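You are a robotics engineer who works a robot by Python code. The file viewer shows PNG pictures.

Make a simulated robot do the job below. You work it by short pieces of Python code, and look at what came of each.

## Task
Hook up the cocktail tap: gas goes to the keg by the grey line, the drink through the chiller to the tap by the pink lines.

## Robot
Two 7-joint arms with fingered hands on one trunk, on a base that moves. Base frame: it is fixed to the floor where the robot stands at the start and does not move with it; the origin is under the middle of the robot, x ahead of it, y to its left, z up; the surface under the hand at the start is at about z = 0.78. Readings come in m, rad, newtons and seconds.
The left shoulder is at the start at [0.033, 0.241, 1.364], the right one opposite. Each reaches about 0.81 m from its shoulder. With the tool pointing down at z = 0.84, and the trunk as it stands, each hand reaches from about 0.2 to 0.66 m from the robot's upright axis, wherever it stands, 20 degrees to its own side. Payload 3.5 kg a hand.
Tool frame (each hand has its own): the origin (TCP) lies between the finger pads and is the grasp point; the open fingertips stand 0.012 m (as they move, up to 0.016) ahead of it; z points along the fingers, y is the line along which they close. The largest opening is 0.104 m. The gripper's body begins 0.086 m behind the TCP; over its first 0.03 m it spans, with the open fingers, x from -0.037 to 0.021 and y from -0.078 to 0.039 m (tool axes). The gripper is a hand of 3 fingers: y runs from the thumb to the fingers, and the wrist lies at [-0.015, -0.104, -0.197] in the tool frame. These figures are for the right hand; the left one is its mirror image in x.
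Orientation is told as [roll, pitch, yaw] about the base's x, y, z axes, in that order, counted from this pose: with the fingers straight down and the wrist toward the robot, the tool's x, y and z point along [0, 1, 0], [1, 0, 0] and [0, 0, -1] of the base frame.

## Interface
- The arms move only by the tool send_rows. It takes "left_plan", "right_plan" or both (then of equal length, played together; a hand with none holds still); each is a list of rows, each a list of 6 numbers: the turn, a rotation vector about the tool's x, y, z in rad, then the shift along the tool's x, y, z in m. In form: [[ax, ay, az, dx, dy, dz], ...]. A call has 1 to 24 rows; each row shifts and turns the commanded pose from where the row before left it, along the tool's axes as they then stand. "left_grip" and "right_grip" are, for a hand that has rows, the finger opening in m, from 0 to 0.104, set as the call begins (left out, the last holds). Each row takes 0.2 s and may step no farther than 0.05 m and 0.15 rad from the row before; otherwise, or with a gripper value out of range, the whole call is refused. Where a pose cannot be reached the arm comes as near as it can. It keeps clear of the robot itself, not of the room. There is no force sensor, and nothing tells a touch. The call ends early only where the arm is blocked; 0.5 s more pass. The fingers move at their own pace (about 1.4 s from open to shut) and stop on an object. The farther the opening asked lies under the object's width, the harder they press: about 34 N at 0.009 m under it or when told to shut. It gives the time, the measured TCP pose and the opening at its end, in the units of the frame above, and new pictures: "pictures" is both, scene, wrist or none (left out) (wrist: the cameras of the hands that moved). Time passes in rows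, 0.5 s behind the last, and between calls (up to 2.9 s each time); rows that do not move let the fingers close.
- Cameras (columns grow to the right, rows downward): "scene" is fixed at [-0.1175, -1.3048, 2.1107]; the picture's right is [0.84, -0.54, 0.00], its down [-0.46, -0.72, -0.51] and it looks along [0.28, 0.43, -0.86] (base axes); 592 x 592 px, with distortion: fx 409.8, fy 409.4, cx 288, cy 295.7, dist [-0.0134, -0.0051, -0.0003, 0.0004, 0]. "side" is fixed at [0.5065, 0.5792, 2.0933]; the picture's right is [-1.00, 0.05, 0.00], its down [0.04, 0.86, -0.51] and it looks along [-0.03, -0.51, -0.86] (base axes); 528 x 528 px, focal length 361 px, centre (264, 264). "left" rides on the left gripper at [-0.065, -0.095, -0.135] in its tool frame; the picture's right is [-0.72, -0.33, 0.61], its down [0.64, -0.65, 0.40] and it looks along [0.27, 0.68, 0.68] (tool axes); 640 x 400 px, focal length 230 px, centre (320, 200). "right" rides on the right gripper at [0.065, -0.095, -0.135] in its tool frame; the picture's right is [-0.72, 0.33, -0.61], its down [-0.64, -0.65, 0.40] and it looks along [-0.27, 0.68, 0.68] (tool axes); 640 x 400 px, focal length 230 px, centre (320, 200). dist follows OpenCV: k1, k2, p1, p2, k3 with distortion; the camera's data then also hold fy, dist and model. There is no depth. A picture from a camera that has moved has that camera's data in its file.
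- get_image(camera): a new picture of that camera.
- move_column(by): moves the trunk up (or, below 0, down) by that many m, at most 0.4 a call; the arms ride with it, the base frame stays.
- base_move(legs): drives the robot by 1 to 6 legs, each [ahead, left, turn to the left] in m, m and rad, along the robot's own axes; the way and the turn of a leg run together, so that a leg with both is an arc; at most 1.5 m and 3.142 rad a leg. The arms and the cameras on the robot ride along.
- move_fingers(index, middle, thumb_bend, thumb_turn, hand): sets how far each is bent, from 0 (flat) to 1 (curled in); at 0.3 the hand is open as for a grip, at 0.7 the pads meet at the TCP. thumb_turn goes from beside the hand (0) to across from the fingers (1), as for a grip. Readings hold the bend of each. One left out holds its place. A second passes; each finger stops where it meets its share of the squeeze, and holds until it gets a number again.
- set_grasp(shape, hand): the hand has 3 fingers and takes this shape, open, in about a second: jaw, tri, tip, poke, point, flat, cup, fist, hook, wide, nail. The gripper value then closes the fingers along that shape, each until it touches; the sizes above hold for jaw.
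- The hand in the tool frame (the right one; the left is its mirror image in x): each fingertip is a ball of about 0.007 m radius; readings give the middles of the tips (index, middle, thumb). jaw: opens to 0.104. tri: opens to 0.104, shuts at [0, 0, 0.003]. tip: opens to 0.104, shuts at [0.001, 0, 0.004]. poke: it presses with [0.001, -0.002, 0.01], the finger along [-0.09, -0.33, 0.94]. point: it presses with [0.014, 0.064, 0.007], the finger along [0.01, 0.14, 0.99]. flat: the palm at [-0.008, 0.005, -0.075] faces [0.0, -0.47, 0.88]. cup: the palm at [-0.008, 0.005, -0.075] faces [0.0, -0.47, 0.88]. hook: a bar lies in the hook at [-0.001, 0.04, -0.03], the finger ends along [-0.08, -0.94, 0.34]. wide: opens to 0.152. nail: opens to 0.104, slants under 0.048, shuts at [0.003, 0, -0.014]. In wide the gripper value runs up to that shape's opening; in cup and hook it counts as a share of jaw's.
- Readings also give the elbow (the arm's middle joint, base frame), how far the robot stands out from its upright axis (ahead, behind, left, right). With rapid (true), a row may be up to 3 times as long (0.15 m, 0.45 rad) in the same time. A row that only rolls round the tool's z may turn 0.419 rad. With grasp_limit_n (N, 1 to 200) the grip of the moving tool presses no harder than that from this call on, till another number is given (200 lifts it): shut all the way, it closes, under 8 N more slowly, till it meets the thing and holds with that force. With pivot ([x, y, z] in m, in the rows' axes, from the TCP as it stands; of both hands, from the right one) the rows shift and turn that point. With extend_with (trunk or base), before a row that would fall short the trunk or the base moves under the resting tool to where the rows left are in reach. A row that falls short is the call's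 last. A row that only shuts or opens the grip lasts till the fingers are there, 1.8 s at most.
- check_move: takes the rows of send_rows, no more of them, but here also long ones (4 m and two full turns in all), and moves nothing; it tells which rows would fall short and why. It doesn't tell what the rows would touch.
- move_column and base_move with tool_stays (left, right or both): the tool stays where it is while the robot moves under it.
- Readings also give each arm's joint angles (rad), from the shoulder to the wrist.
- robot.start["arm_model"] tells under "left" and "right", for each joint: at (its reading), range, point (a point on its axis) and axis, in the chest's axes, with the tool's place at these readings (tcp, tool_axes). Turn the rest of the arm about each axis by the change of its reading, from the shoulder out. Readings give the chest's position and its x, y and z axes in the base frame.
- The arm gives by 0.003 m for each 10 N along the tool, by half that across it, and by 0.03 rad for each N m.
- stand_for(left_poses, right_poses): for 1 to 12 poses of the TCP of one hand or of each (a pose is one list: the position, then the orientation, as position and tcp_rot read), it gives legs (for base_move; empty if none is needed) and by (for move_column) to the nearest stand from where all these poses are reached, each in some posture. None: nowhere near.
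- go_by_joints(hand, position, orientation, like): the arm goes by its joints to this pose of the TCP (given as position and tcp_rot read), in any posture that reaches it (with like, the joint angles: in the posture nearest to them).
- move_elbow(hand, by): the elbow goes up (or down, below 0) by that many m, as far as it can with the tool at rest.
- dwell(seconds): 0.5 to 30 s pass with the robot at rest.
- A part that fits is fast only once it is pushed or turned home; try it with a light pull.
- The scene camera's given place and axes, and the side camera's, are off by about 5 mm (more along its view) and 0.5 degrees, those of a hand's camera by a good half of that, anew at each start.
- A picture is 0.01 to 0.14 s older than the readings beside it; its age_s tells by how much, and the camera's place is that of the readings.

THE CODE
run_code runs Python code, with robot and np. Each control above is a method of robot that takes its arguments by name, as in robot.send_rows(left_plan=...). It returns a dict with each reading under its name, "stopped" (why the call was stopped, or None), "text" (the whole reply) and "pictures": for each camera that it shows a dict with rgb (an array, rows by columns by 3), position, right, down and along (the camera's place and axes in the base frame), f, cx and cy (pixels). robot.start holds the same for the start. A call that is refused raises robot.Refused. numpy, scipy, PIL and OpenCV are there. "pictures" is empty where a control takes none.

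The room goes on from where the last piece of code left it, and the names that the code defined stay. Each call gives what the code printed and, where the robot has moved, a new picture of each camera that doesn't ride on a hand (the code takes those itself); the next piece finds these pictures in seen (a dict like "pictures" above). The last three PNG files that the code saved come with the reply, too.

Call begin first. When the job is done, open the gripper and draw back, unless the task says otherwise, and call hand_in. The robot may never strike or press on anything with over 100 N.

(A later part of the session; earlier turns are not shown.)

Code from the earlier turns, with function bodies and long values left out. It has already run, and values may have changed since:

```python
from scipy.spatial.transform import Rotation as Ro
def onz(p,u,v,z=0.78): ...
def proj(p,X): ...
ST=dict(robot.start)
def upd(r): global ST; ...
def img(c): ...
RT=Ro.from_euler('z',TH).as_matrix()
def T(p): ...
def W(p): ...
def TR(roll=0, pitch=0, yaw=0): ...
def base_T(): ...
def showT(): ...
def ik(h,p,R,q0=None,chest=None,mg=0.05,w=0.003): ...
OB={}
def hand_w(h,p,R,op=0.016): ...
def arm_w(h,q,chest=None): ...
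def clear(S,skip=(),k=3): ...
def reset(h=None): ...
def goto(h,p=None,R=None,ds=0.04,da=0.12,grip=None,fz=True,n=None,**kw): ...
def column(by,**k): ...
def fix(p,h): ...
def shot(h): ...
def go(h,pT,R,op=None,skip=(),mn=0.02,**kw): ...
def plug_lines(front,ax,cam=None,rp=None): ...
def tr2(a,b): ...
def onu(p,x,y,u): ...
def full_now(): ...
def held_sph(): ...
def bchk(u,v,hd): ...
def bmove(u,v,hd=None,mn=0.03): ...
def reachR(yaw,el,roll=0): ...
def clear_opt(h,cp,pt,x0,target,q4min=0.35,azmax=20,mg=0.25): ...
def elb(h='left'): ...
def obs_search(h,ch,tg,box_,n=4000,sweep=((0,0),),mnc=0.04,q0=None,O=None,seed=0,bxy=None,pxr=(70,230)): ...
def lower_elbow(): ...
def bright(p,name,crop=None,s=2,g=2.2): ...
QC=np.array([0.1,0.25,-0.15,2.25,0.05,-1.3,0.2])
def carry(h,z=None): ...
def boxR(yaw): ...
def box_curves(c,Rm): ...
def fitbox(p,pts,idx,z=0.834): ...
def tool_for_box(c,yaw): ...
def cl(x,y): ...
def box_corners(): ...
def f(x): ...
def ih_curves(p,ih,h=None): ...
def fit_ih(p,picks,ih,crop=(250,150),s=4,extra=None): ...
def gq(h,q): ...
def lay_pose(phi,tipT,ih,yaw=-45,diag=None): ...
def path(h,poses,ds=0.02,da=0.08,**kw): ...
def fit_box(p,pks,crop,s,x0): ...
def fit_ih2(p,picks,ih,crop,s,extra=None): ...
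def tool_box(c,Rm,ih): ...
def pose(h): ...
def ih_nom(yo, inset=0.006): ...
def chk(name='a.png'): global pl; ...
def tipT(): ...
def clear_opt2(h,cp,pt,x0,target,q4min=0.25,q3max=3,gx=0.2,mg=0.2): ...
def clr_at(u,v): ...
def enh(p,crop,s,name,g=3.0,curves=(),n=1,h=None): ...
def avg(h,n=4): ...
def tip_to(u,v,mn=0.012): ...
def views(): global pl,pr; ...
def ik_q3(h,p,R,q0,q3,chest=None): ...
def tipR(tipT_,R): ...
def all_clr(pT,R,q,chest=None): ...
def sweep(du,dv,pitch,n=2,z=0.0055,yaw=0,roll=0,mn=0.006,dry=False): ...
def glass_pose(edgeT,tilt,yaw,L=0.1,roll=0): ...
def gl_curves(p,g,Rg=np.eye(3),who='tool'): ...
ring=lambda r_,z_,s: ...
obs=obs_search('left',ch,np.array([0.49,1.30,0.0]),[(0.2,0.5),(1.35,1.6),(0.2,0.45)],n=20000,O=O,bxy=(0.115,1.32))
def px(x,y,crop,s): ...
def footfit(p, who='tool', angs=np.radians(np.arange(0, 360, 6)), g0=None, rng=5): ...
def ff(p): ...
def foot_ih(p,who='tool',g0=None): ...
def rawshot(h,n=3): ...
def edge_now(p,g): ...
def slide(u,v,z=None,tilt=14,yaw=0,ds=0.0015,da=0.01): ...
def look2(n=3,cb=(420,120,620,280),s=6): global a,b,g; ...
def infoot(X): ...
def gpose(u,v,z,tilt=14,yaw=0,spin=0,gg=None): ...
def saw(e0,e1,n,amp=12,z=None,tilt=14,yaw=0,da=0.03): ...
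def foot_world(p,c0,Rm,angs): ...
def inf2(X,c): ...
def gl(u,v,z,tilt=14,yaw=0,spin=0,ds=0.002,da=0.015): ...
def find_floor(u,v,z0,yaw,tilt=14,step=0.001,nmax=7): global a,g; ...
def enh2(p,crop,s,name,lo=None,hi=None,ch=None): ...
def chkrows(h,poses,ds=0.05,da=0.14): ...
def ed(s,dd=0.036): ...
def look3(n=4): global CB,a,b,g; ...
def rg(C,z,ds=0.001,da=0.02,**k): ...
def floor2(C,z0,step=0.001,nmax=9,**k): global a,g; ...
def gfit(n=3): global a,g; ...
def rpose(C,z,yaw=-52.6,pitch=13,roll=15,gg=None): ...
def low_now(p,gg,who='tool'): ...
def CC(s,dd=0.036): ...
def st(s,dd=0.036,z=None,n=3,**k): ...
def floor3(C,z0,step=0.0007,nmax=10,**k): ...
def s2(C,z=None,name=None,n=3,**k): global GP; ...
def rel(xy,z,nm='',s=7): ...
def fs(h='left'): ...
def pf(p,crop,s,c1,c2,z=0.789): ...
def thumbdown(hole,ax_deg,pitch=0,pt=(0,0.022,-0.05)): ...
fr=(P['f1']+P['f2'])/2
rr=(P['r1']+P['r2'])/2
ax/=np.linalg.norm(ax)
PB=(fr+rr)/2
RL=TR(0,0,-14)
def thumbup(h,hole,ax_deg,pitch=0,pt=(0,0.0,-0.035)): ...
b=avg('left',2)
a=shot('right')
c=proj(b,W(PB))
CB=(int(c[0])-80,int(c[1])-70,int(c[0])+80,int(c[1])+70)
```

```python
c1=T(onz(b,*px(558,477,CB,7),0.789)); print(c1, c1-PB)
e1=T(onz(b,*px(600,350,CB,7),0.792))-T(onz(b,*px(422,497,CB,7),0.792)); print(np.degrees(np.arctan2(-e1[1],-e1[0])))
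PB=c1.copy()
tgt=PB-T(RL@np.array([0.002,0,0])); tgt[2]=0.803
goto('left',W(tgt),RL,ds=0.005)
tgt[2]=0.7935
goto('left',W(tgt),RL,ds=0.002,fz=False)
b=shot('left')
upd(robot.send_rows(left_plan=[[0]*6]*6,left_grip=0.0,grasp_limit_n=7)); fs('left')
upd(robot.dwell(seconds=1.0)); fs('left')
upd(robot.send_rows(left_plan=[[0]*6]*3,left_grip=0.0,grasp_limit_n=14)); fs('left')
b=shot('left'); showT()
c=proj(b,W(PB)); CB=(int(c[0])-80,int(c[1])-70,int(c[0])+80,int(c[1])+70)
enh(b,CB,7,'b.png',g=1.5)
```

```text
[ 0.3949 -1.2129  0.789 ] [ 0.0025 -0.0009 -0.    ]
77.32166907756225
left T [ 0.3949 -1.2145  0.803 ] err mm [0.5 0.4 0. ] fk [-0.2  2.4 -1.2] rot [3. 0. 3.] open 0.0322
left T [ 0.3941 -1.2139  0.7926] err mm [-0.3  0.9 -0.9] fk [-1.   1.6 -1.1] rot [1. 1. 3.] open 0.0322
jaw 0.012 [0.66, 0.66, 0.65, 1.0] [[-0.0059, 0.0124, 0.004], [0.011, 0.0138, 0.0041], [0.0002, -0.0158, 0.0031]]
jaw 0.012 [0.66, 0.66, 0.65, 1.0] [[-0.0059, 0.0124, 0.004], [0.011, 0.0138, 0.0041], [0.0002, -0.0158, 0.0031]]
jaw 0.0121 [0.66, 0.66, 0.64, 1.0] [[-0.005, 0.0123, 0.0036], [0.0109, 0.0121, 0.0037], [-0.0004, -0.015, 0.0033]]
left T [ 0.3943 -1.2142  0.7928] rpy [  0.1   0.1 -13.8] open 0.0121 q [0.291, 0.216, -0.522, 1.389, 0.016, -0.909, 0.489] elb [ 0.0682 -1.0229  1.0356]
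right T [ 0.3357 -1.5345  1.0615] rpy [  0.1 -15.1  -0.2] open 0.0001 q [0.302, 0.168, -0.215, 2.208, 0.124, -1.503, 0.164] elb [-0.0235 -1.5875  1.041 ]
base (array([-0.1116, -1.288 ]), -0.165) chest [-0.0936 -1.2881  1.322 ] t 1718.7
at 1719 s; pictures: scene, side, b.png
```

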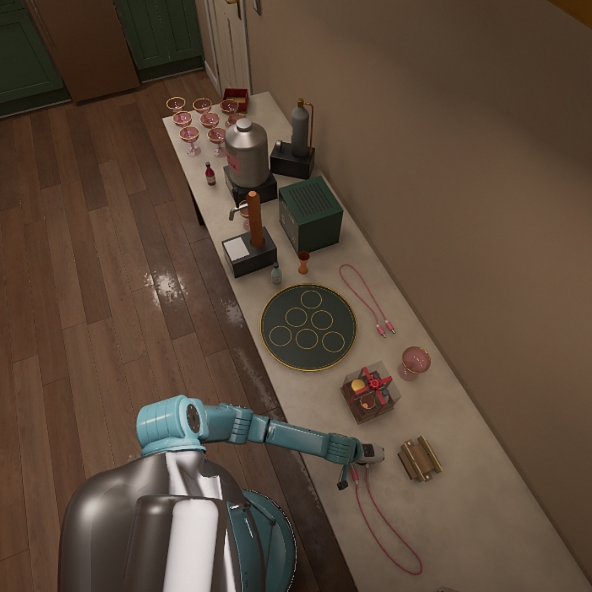

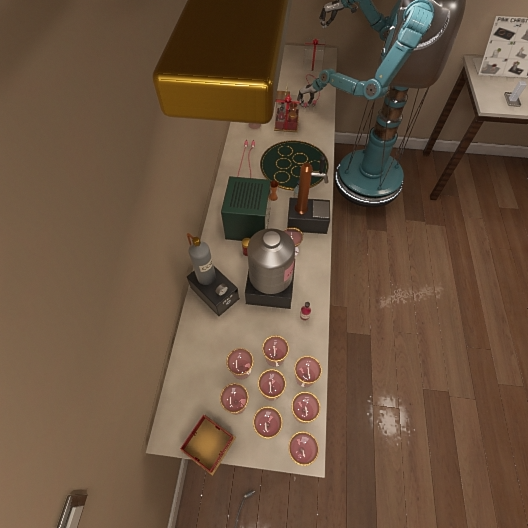

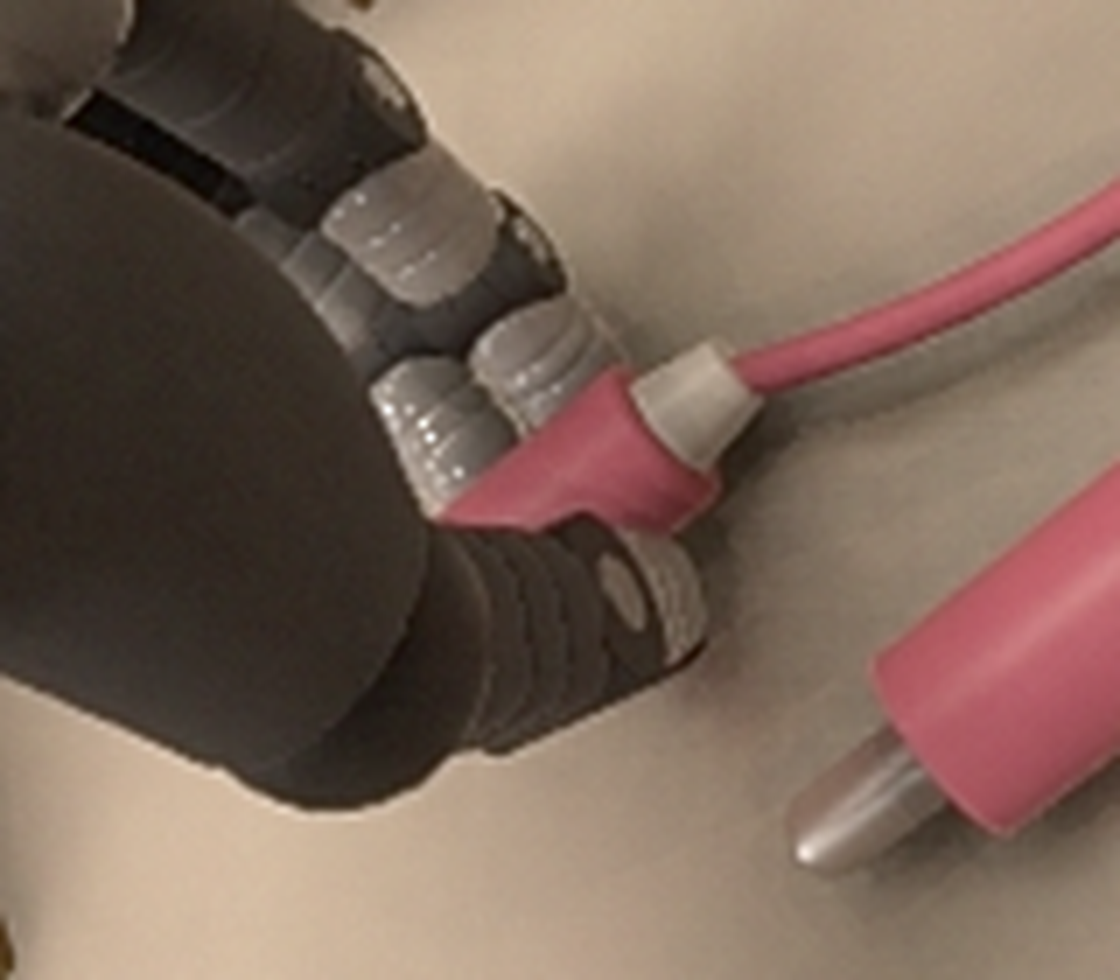

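```python
b0=b
goto('left',W(tgt+[0,0,0.02]),RL,ds=0.004,fz=False); fs('left')
goto('left',W(np.array([0.385,-1.27,0.93])),RL,ds=0.015,fz=False); fs('left')
b=shot('left'); enh(b,CB,7,'b.png',g=1.5)
a=shot('right'); enh(a,(0,0,640,400),2,'a.png',g=1.5)
```

```text
left T [ 0.3951 -1.2144  0.8133] err mm [ 0.7  0.4 -0.2] fk [-0.  1. -0.] rot [ 1. -1.  3.] open 0.0116
jaw 0.0116 [0.66, 0.66, 0.65, 1.0] [[-0.005, 0.0123, 0.0036], [0.0097, 0.0121, 0.0037], [-0.0004, -0.015, 0.0033]]
left T [ 0.3866 -1.2697  0.9292] err mm [ 1.6  0.3 -0.8] fk [ 0.8  1.4 -0.6] rot [ 1. -1.  0.] open 0.0114
jaw 0.0114 [0.66, 0.66, 0.65, 1.0] [[-0.005, 0.0123, 0.0036], [0.0118, 0.0116, 0.0036], [-0.0004, -0.015, 0.0033]]
at 1726 s; pictures: scene, side, b.png, a.png
```

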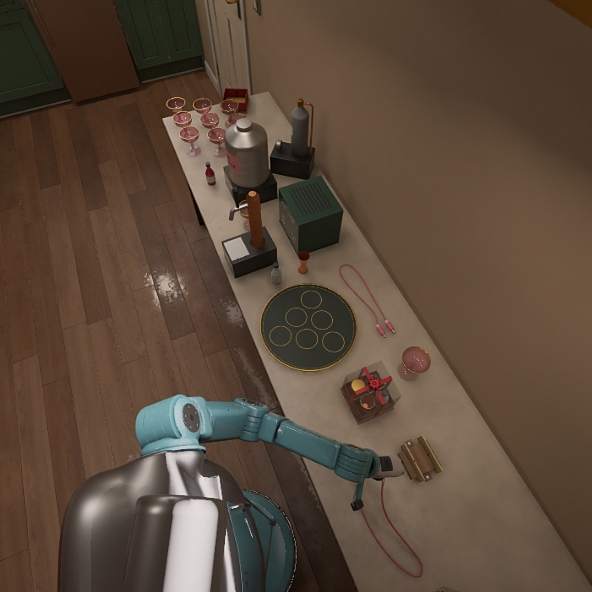

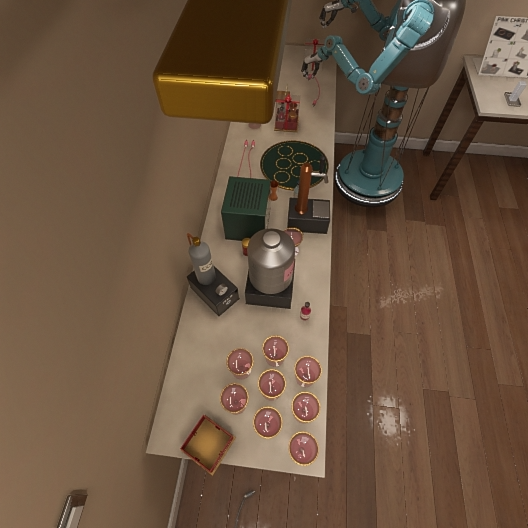

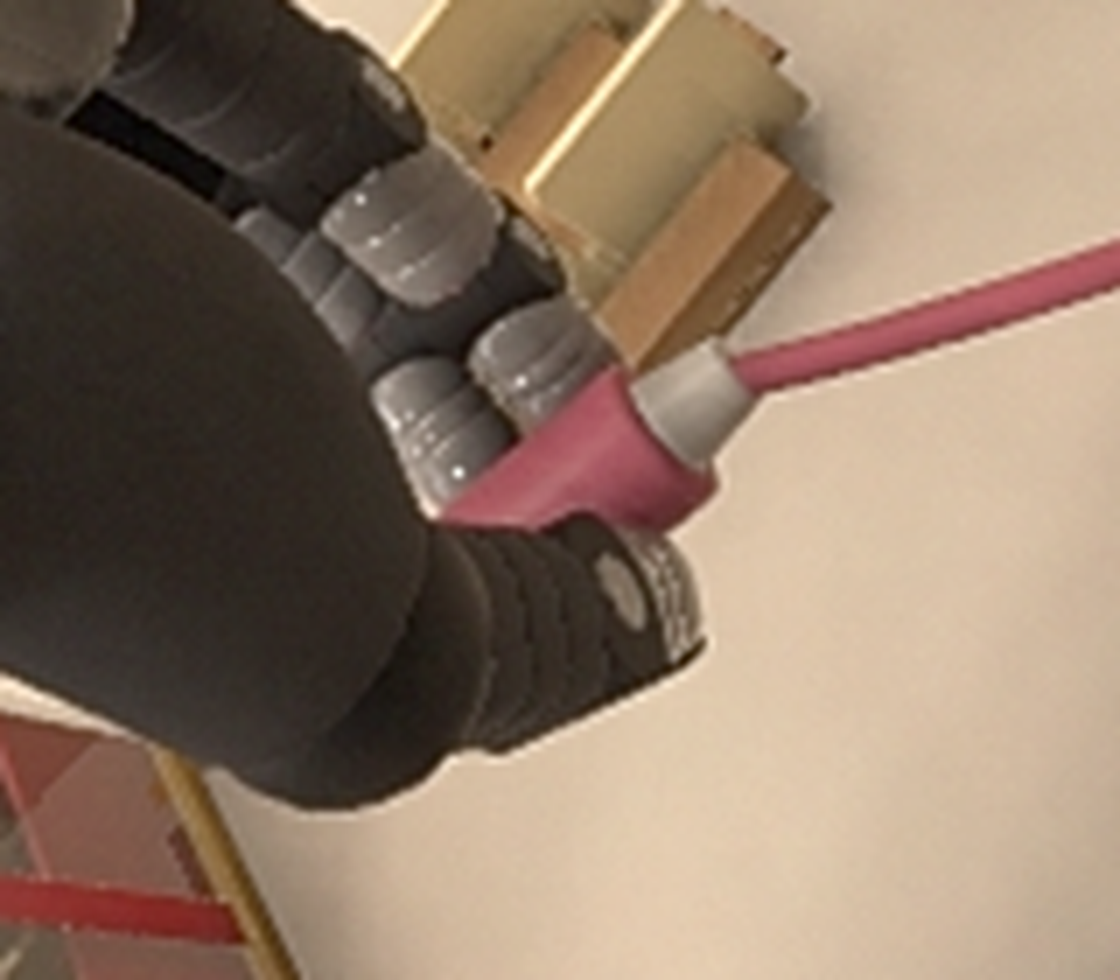

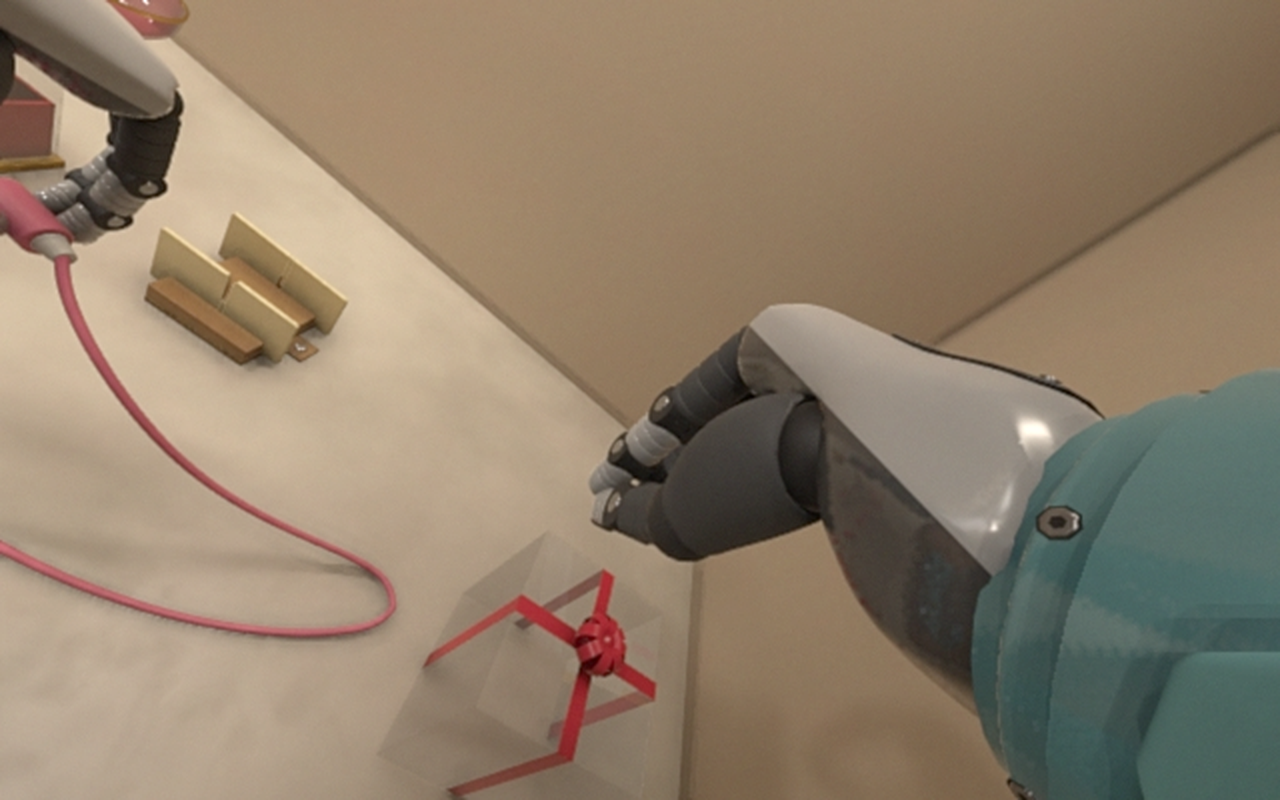

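```python
RL2=TR(0,-25,-25)
go('left',np.array([0.39,-1.28,1.12]),TR(0,-15,-20),ds=0.02,fz=False); fs('left')
go('left',np.array([0.39,-1.28,1.31]),RL2,ds=0.02,fz=False); fs('left')
p,R=thumbup('right',(0.33,-1.44,1.02),25,10)
go('right',p,R,op=0.1)
showT()
a=shot('right'); enh(a,(0,0,640,400),2,'a.png',g=1.5)
b=shot('left'); enh(b,(0,0,640,400),2,'b.png',g=1.5)
```

```text
sim left ikerr 0.0000 [(0.142, 'h:rib'), (0.1523, 'h:gift'), (0.169, 'h:table'), (0.2068, 'a:gift')] other 0.120 q [ 0.65  0.21 -0.57  2.14  0.13 -1.68  0.51]
left T [ 0.3882 -1.2785  1.1183] err mm [-1.8  1.5 -1.7] fk [-2.1  1.3 -1.2] rot [2. 0. 1.] open 0.0109
jaw 0.0109 [0.66, 0.65, 0.65, 1.0] [[-0.007, 0.0122, 0.0039], [0.0113, 0.0127, 0.0058], [-0.0004, -0.015, 0.0033]]
sim left ikerr 0.0000 [(0.2435, 'a:gift'), (0.2622, 'a:table'), (0.2725, 'h:gift'), (0.2894, 'a:apron')] other 0.145 q [ 1.08  0.11 -0.41  2.15  0.33 -1.96  0.43]
left T [ 0.3899 -1.2781  1.3111] err mm [-0.1  1.9  1.1] fk [-0.   3.5 -0.2] rot [-1.  1. -4.] open 0.011
jaw 0.011 [0.65, 0.66, 0.64, 1.0] [[-0.0055, 0.0134, 0.0037], [0.0115, 0.0128, 0.0042], [-0.0005, -0.0147, 0.0032]]
sim right ikerr 0.0000 [(0.1062, 'h:cover'), (0.1189, 'a:cover'), (0.13, 'h:bow'), (0.1554, 'a:bow')] other 0.243 q [-0.02 -0.29  0.15  1.83  0.97 -0.94  0.31]
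right T [ 0.3439 -1.4077  1.0158] err mm [0.1 0.5 0.4] fk [-0.4  0.8 -0.3] rot [-0.  1.  3.] open 0.095
left T [ 0.3904 -1.2763  1.3091] rpy [ -0.2 -25.  -25.2] open 0.0106 q [1.122, 0.213, -0.464, 2.161, 0.433, -1.913, 0.534] elb [ 0.2452 -1.0494  1.2014]
right T [ 0.3439 -1.4077  1.0158] rpy [ 82.4   6.6 -24.3] open 0.095 q [0.019, 0.236, -0.312, 1.829, 0.997, -0.449, 0.796] elb [-0.1078 -1.5906  1.0254]
base (array([-0.1138, -1.2881]), -0.169) chest [-0.0932 -1.2887  1.3219] t 1737.9
at 1740 s; pictures: scene, side, a.png, b.png
```

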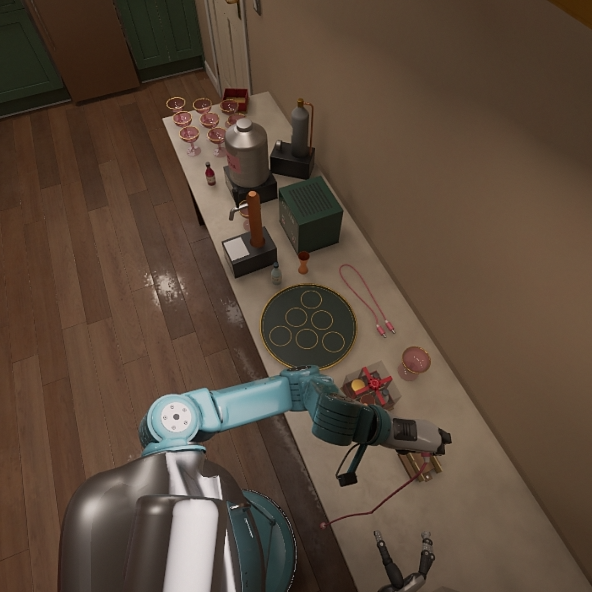

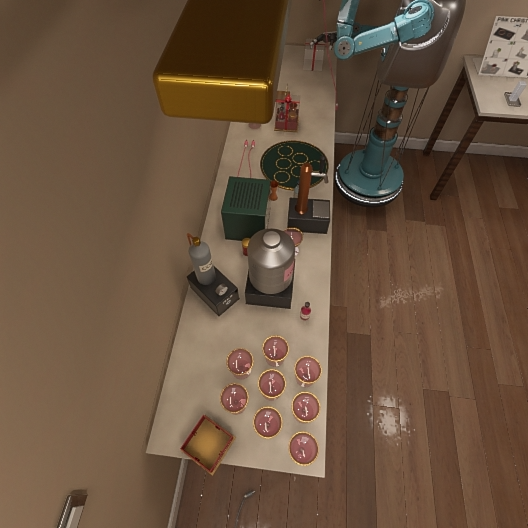

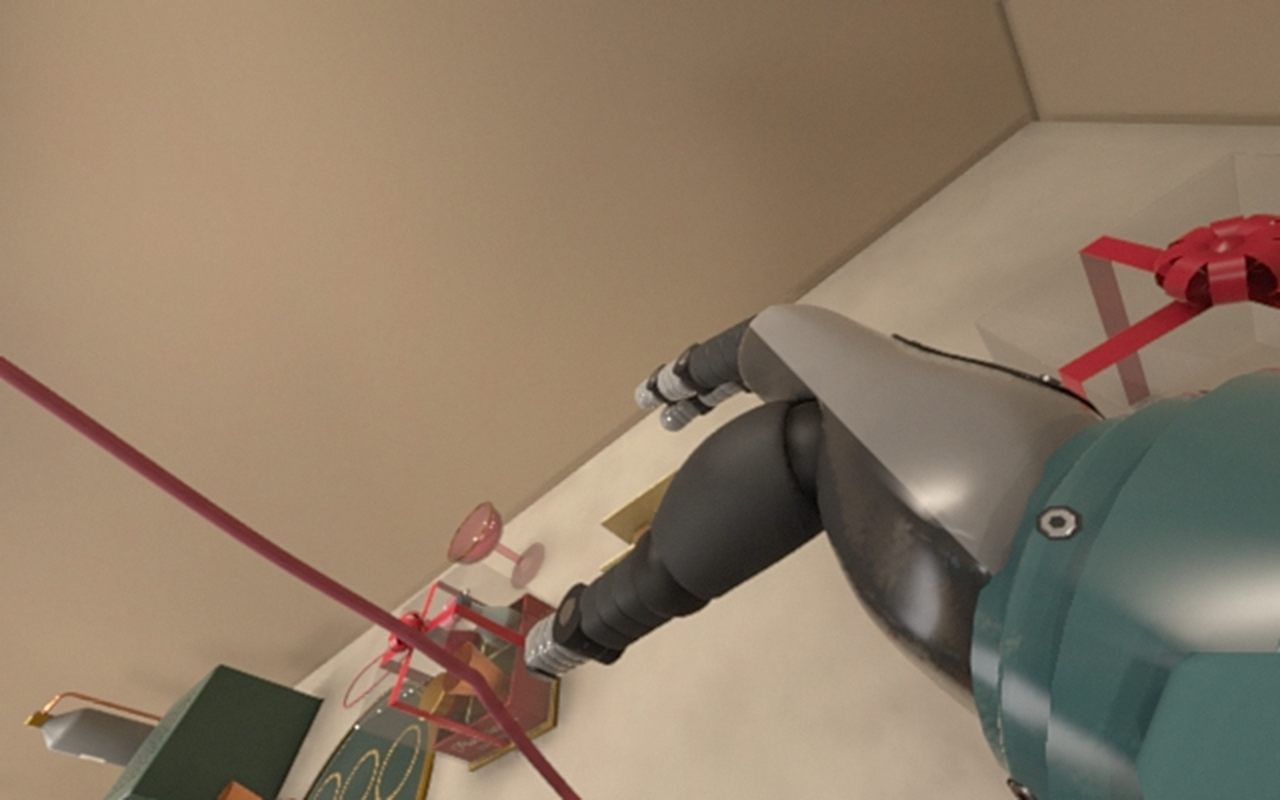

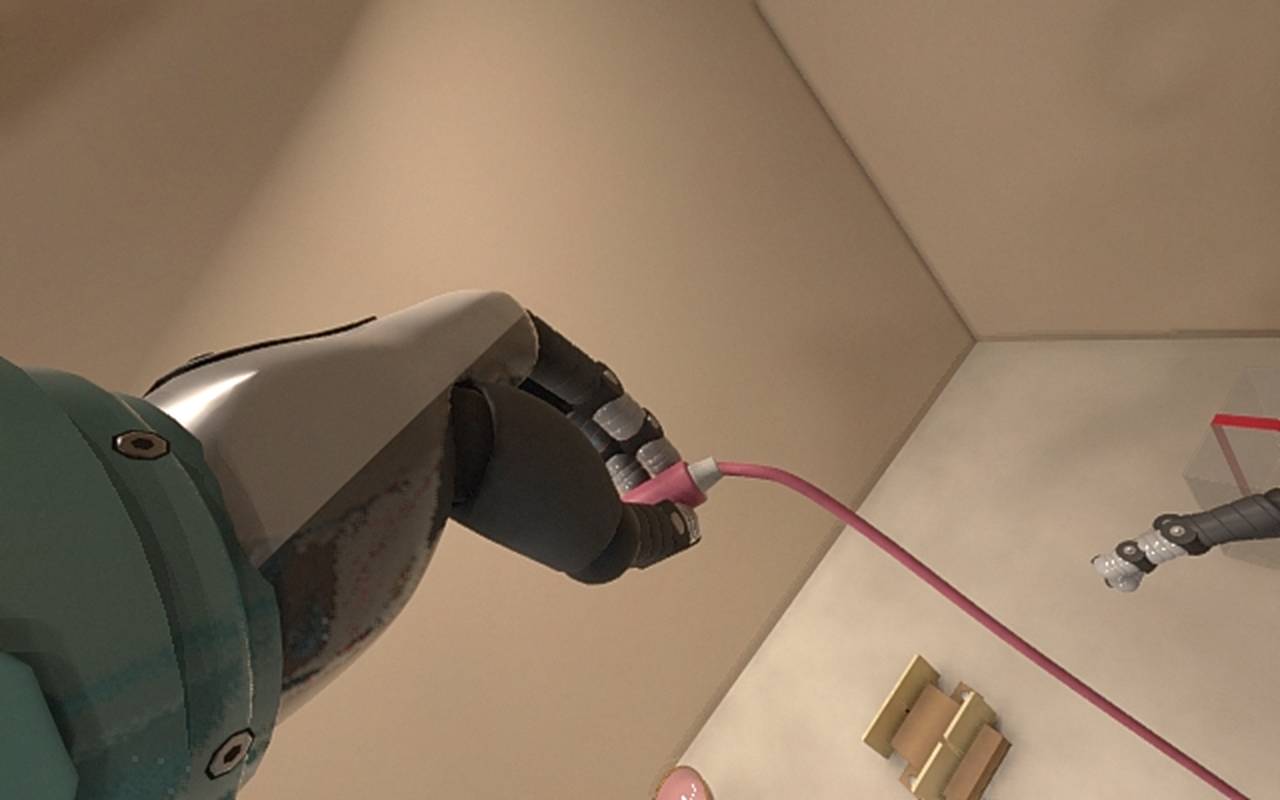

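```python
go('left',np.array([0.44,-1.28,1.33]),TR(0,-30,-25),ds=0.01,fz=False); fs('left')
robot.dwell(seconds=1.5)
import cv2
from scipy.spatial import cKDTree
def pinkmask(p):
    a=p['rgb'].astype(float); r,g_,b_=a[...,0],a[...,1],a[...,2]
    return (r>1.45*g_+4)&(b_>0.95*g_)&(r>50)&(r<3.2*g_+10)
def rays(p,uv):
    x=(uv[:,0]-p['cx'])/p['f']; y=(uv[:,1]-p['cy'])/p.get('fy',p['f'])
    if 'dist' in p:
        k1,k2=p['dist'][:2]; x0,y0=x.copy(),y.copy()
        for _ in range(4):
            r2=x*x+y*y; f=1+k1*r2+k2*r2*r2; x,y=x0/f,y0/f
    return np.outer(x,p['right'])+np.outer(y,p['down'])+np.array(p['along'])
def projN(p,X):
    d=X-p['position']; zz=d@p['along']; x=d@p['right']/zz; y=d@p['down']/zz
    if 'dist' in p:
        k1,k2=p['dist'][:2]; r2=x*x+y*y; f=1+k1*r2+k2*r2*r2; x,y=x*f,y*f
    return np.stack([p['cx']+p['f']*x,p['cy']+p.get('fy',p['f'])*y],1),zz
def scene():
    return fix(img('scene'),'scene')
s=scene(); a=shot('right'); b=shot('left')
enh(a,(0,0,640,400),2,'a.png',g=1.5); enh(b,(0,0,640,400),2,'b.png',g=1.5); enh(s,(280,380,500,592),5,'s.png',g=1.3)
```

```text
sim left ikerr 0.0000 [(0.273, 'a:gift'), (0.3545, 'h:wall'), (0.3636, 'a:table'), (0.3866, 'a:apron')] other 0.309 q [ 1.15  0.22 -0.45  2.01  0.4  -1.72  0.47]
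left T [ 0.4394 -1.2775  1.3305] err mm [-0.6  2.5  0.5] fk [0.2 2.3 1.6] rot [-5. -4. -7.] open 0.0109
jaw 0.0109 [0.67, 0.66, 0.64, 1.0] [[-0.0051, 0.0116, 0.004], [0.012, 0.0121, 0.0039], [0.0012, -0.0146, 0.0036]]
Traceback (most recent call last):
  File "code356", line 23, in <module>
    s=scene(); a=shot('right'); b=shot('left')
  File "code356", line 22, in scene
    return fix(img('scene'),'scene')
  File "code18", line 3, in fix
    q=corr(p,CX[h]);
             ~~^^^
KeyError: 'scene'
at 1747 s; pictures: scene, side
```

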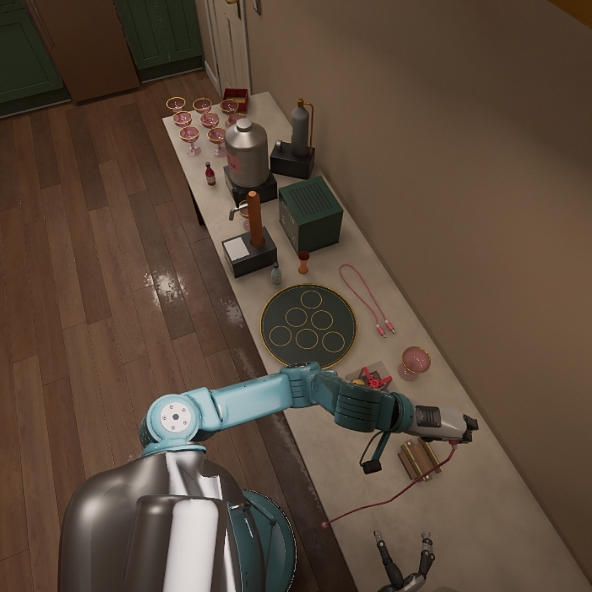

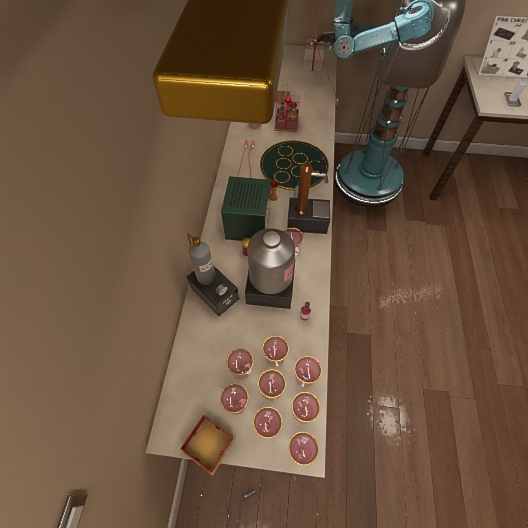

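```python
def scene(): return img('scene')
go('left',np.array([0.36,-1.28,1.33]),TR(0,-25,-25),ds=0.01,fz=False); fs('left')
column(0.08); column(0.08); fs('left'); showT()
robot.dwell(seconds=2)
s=scene(); a=shot('right'); b=shot('left')
enh(a,(0,0,640,400),2,'a.png',g=1.5); enh(b,(0,0,640,400),2,'b.png',g=1.5); enh(s,(280,380,500,592),5,'s.png',g=1.3)
```

```text
sim left ikerr 0.0000 [(0.2779, 'a:gift'), (0.3711, 'a:table'), (0.3931, 'h:wall'), (0.3941, 'a:apron')] other 0.297 q [ 1.24  0.25 -0.54  2.22  0.53 -2.    0.69]
left T [ 0.3586 -1.2791  1.3298] err mm [-1.4  0.9 -0.2] fk [-1.6  1.1 -1.5] rot [-6. -4. -2.] open 0.0
jaw 0.0 [0.7, 0.71, 0.71, 1.0] [[-0.0049, 0.0046, 0.0041], [0.0109, 0.0023, 0.0032], [0.002, -0.0034, 0.0022]]
chest [-0.1047 -1.2871  1.4032] None
chest [-0.1096 -1.2868  1.4828] None
jaw 0.0 [0.7, 0.71, 0.71, 1.0] [[-0.0049, 0.0046, 0.0041], [0.0109, 0.0023, 0.0032], [0.002, -0.0034, 0.0022]]
left T [ 0.3609 -1.2777  1.4876] rpy [ -0.2 -25.2 -25. ] open 0.0 q [1.145, 0.199, -0.489, 2.175, 0.457, -1.976, 0.588] elb [ 0.234  -1.0516  1.3811]
right T [ 0.3448 -1.4082  1.1743] rpy [ 82.2   6.4 -24.2] open 0.095 q [0.051, 0.291, -0.382, 1.765, 1.002, -0.387, 0.857] elb [-0.1048 -1.6101  1.1928]
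base (array([-0.1138, -1.288 ]), -0.169) chest [-0.1096 -1.2868  1.4828] t 1755.2
at 1757 s; pictures: scene, side, a.png, b.png, s.png
```

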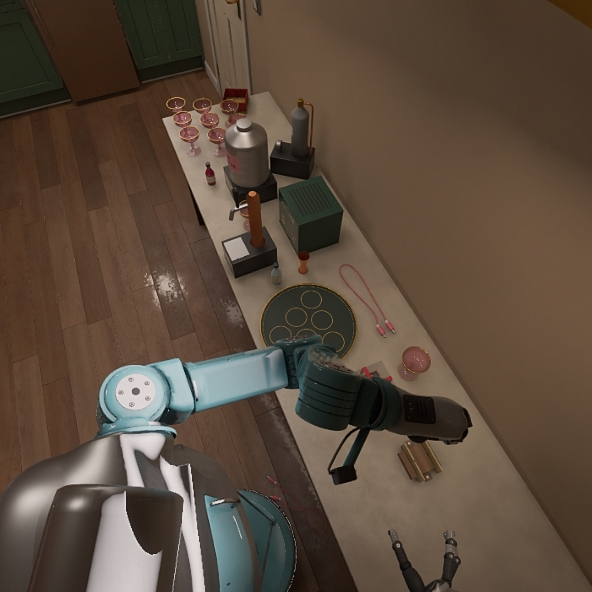

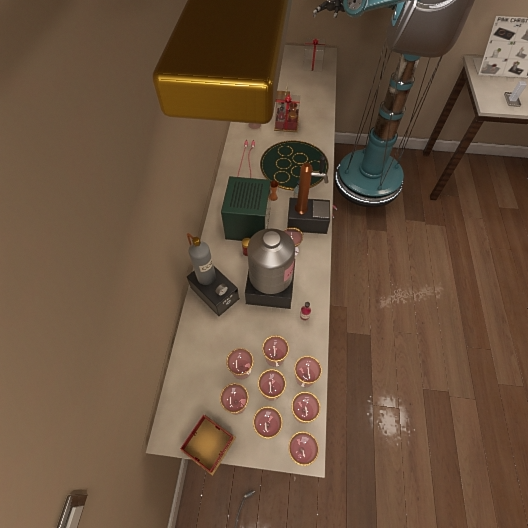

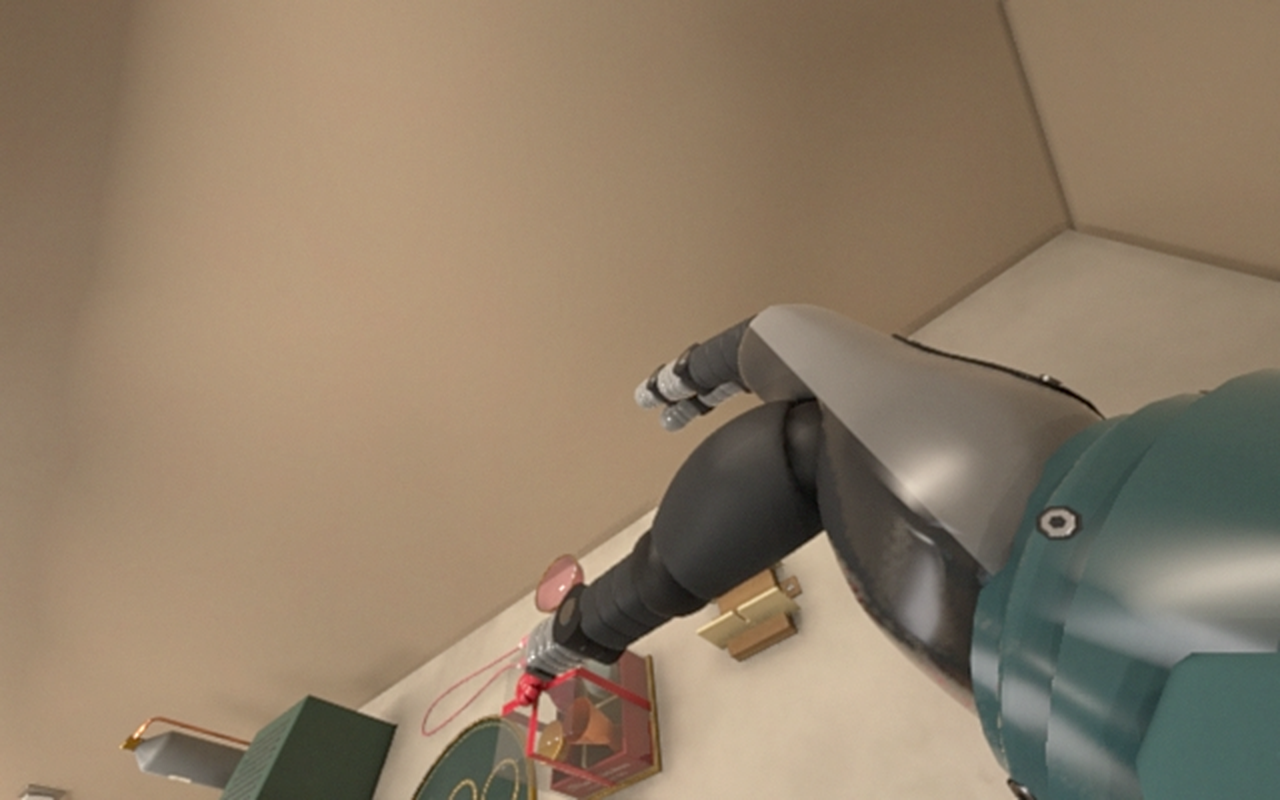

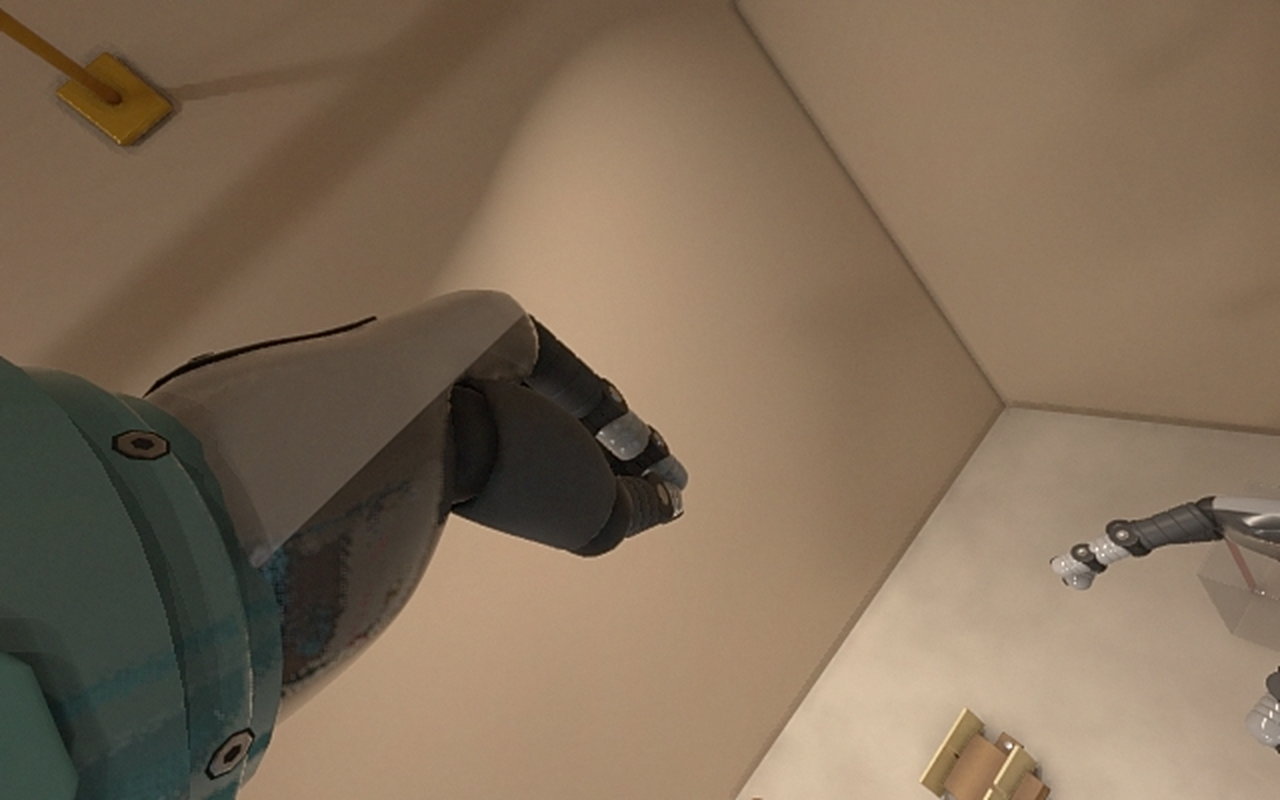

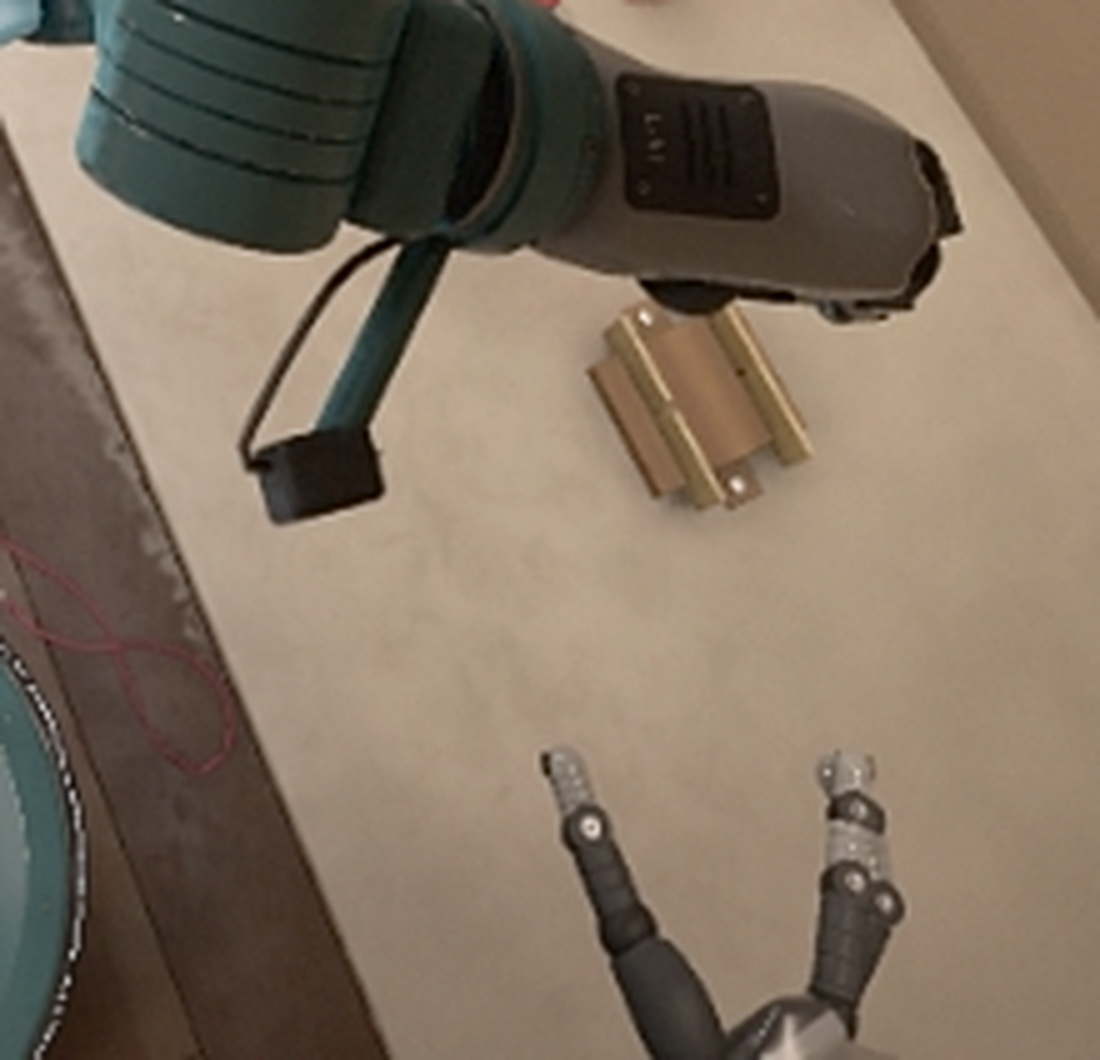

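```python
s=avg_s=scene(); acc=s['rgb'].astype(float)
for i in range(5): acc+=scene()['rgb']
s['rgb']=acc/6
CS=(250,460,350,560)
enh(s,CS,10,'s.png',g=2.5)
for nm,(x,y) in {'end':(320,534),'cross':(304,509),'p1':(273,480),'p2':(276,497)}.items(): print(nm,T(onz(s,x,y,0.003)))
print(OB['line'], base_T())
```

```text
end [ 0.2394 -1.3483  0.003 ]
cross [ 0.2149 -1.2288  0.003 ]
p1 [ 0.1304 -1.0591  0.003 ]
p2 [ 0.1158 -1.1323  0.003 ]
('b', array([0.525, 1.02 , 0.01 ]), array([0.075, 0.34 , 0.01 ]), 0.0) (array([-0.1138, -1.288 ]), -0.169)
at 1757 s; pictures: s.png
```

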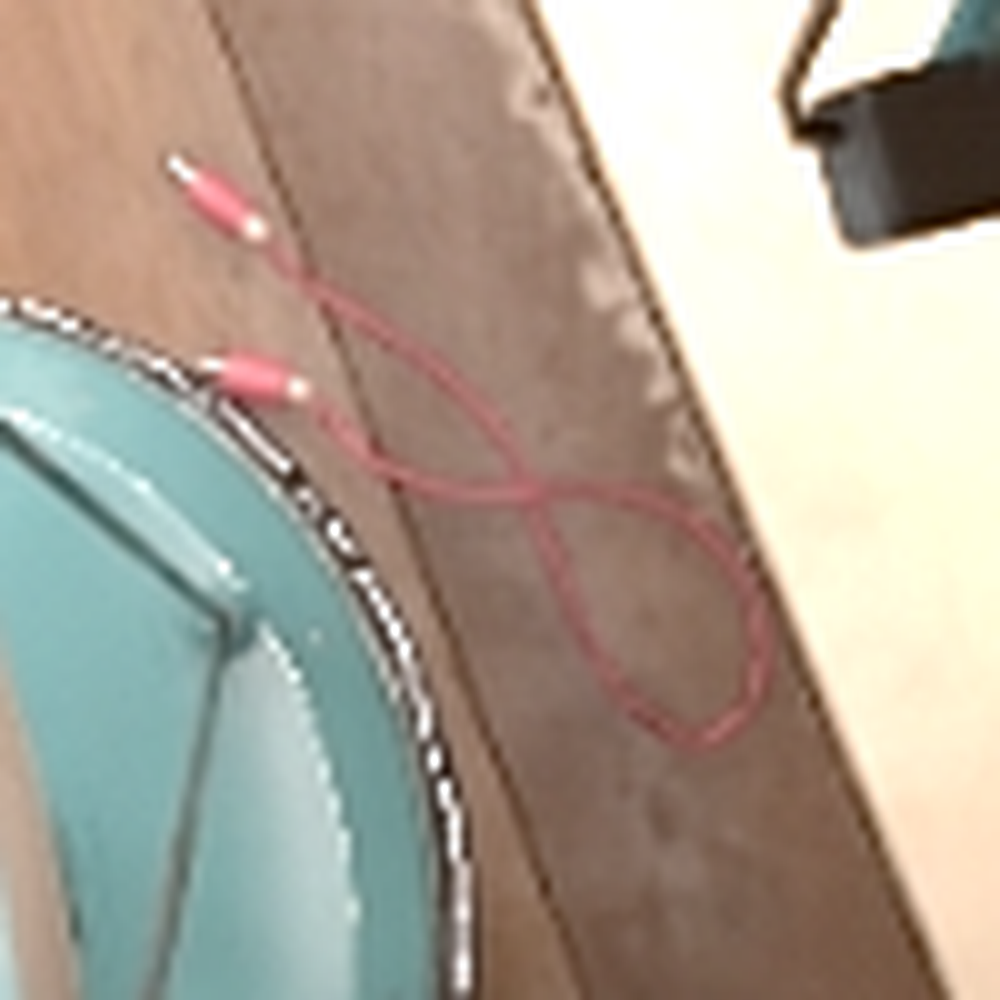

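```python
def sp(x,y): return T(onz(s,*px(x,y,CS,10),0.004))
PK=[sp(*p) for p in [(172,160),(255,230),(310,288),(420,350),(490,420),(533,492),(565,590),(610,685),(700,745),(755,700),(765,630),(720,540),(640,495),(533,492),(420,485),(350,445),(300,387),(205,365)]]
print(np.round(PK,3)[:,:2].tolist())
OB['pline']=('b',np.array([0.19,-1.195,0.01]),np.array([0.10,0.165,0.01]),0.0)
for k in ['t2','t3','cab','round','booth','k_base','k_prop','k_rack','k_card','k_trees','k_disc','k_sp','wallS','table','apron','legFL','bottle','sbottle','jigger','jar','glassR']: print(k,OB[k])
print(obs)
```

```text
[[0.11, -1.029], [0.135, -1.073], [0.149, -1.106], [0.186, -1.151], [0.204, -1.191], [0.21, -1.226], [0.207, -1.268], [0.21, -1.31], [0.237, -1.347], [0.267, -1.341], [0.284, -1.318], [0.281, -1.277], [0.255, -1.246], [0.21, -1.226], [0.164, -1.203], [0.141, -1.175], [0.129, -1.143], [0.092, -1.118]]
t2 ('b', array([-1.13, -1.57,  0.38]), array([0.55, 0.33, 0.38]), np.float64(0.0))
t3 ('b', array([-2.7375,  2.5   ,  0.76  ]), array([0.8625, 0.29  , 0.02  ]), np.float64(0.0))
cab ('b', array([-0.25 ,  2.575,  0.475]), array([1.1  , 0.325, 0.475]), np.float64(0.0))
round ('c', array([-1.68, -0.05,  0.55]), 0.52, 0.55)
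booth ('b', array([-2.5  , -0.115,  0.5  ]), array([0.7  , 1.235, 0.5  ]), np.float64(0.0))
k_base ('c', array([-2.319,  2.386,  0.805]), 0.125, 0.024999999999999967)
k_prop ('c', array([-2.04 ,  2.42 ,  0.805]), 0.08, 0.024999999999999967)
k_rack ('b', array([-2.075,  2.59 ,  0.89 ]), array([0.175, 0.04 , 0.11 ]), np.float64(0.0))
k_card ('b', array([-2.565,  2.685,  0.915]), array([0.195, 0.105, 0.135]), np.float64(0.0))
k_trees ('b', array([-2.55  ,  2.3225,  0.81  ]), array([0.08  , 0.0225, 0.03  ]), np.float64(0.0))
k_disc ('c', array([-2.713,  2.34 ,  0.81 ]), 0.055, 0.02999999999999997)
k_sp ('c', array([-2.713,  2.34 ,  0.93 ]), 0.01, 0.15000000000000002)
wallS ('b', array([-1.    , -1.9875,  1.25  ]), array([2.    , 0.1125, 1.25  ]), np.float64(0.0))
table ('b', array([ 0.5075, -0.614 ,  0.767 ]), array([0.2905, 1.238 , 0.013 ]), np.float64(0.0))
apron ('b', array([ 0.5115, -0.613 ,  0.7265]), array([0.2685, 1.217 , 0.0305]), np.float64(0.0))
legFL ('b', array([0.2695, 0.581 , 0.3775]), array([0.0235, 0.025 , 0.3775]), np.float64(0.0))
bottle ('c', array([0.312 , 0.086 , 0.8375]), 0.02, 0.057499999999999996)
sbottle ('c', array([ 0.39  , -0.5   ,  0.8325]), 0.017, 0.05249999999999999)
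jigger ('c', array([ 0.505, -0.495,  0.825]), 0.022, 0.044999999999999984)
jar ('c', array([ 0.556, -0.176,  0.828]), 0.021, 0.04799999999999999)
glassR ('c', array([ 0.665, -1.01 ,  0.84 ]), 0.045, 0.06)
[(array([0.3952, 1.5142, 0.1888]), array([[-0.464 ,  0.8611, -0.208 ],
       [ 0.8681,  0.3952, -0.3003],
       [-0.1764, -0.3199, -0.9309]]), array([ 0.539 , -0.1514, -1.0523,  0.7162, -0.3369, -0.5669,  1.2122])), (array([0.435 , 1.5234, 0.2124]), array([[ 0.4355,  0.8989,  0.0473],
       [ 0.8762, -0.4354,  0.2068],
       [ 0.2065, -0.0486, -0.9772]]), array([ 0.4981, -0.1514, -1.0189,  0.7919, -0.5904, -0.3623,  0.3547])), (array([0.4446, 1.5112, 0.2088]), array([[ 0.3336,  0.9418, -0.0409],
       [ 0.9425, -0.3341, -0.0068],
       [-0.0201, -0.0363, -0.9991]]), array([ 0.6093, -0.1514, -1.1316,  0.702 , -0.1721, -0.2903,  0.3488])), (array([0.4521, 1.482 , 0.2465]), array([[ 0.2845,  0.9585,  0.0183],
       [ 0.9508, -0.2846,  0.1223],
       [ 0.1225, -0.0174, -0.9923]]), array([ 0.5143, -0.1514, -1.2071,  0.9232, -0.5839, -0.5617,  0.6726]))]
at 1757 s; pictures: none, as the robot has not moved
```

```python
go('right',np.array([0.33,-1.46,1.22]),TR(0,-15,-5),op=0.104)
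go('left',np.array([0.38,-1.15,1.22]),TR(0,-15,-12),op=0.06)
column(-0.18)
(u0,v0),h0=base_T()
r=upd(robot.base_move(legs=[[-0.14,0,0]])); reset(); showT()
carry('right'); carry('left')
print(clr_at(*base_T()[0]))
```

```text
sim right ikerr 0.0000 [(0.1857, 'a:wallS'), (0.2673, 'h:bow'), (0.2711, 'h:cover'), (0.2785, 'a:cover')] other 0.193 q [ 0.49  0.32 -0.7   2.14 -0.   -1.57  0.71]
right T [ 0.3291 -1.4615  1.2224] err mm [-0.9 -1.5  2.4] fk [-1.  -1.4  1.7] rot [-0. -2. -4.] open 0.0962
sim left ikerr 0.0000 [(0.2903, 'h:gift'), (0.3859, 'a:gift'), (0.3941, 'h:wall'), (0.3958, 'h:glassR')] other 0.132 q [ 0.33  0.59 -0.41  2.24  0.24 -1.43  0.63]
left T [ 0.375  -1.1504  1.2213] err mm [-5.  -0.4  1.3] fk [-4.9  0.   1.2] rot [ 2.  0. -1.] open 0.0575
chest [-0.0899 -1.2892  1.3025] None
left T [ 0.2398 -1.127   1.0436] rpy [  0.2 -15.1 -12.1] open 0.0575 q [0.311, 0.552, -0.349, 2.321, 0.209, -1.485, 0.576] elb [-0.0506 -0.8992  1.0529]
right T [ 0.1904 -1.4352  1.0423] rpy [ -0.  -15.2  -5.3] open 0.0962 q [0.363, 0.127, -0.534, 2.22, -0.152, -1.602, 0.459] elb [-0.1378 -1.5492  1.0198]
base (array([-0.2511, -1.2607]), -0.165) chest [-0.2302 -1.2663  1.3029] t 1767.5
gj right [ 0.21  0.21 -0.18  2.25  0.09 -1.45  0.21] 0.0000
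joint path (0.1435, 'cover')
None
gj left [ 0.2   0.22 -0.17  2.27  0.1  -1.45  0.21] 0.0000
joint path (0.1699, 'gift')
None
[(0.143, 'cover'), (0.1697, 'bow'), (0.1697, 'gift')]
at 1771 s; pictures: scene, side
```

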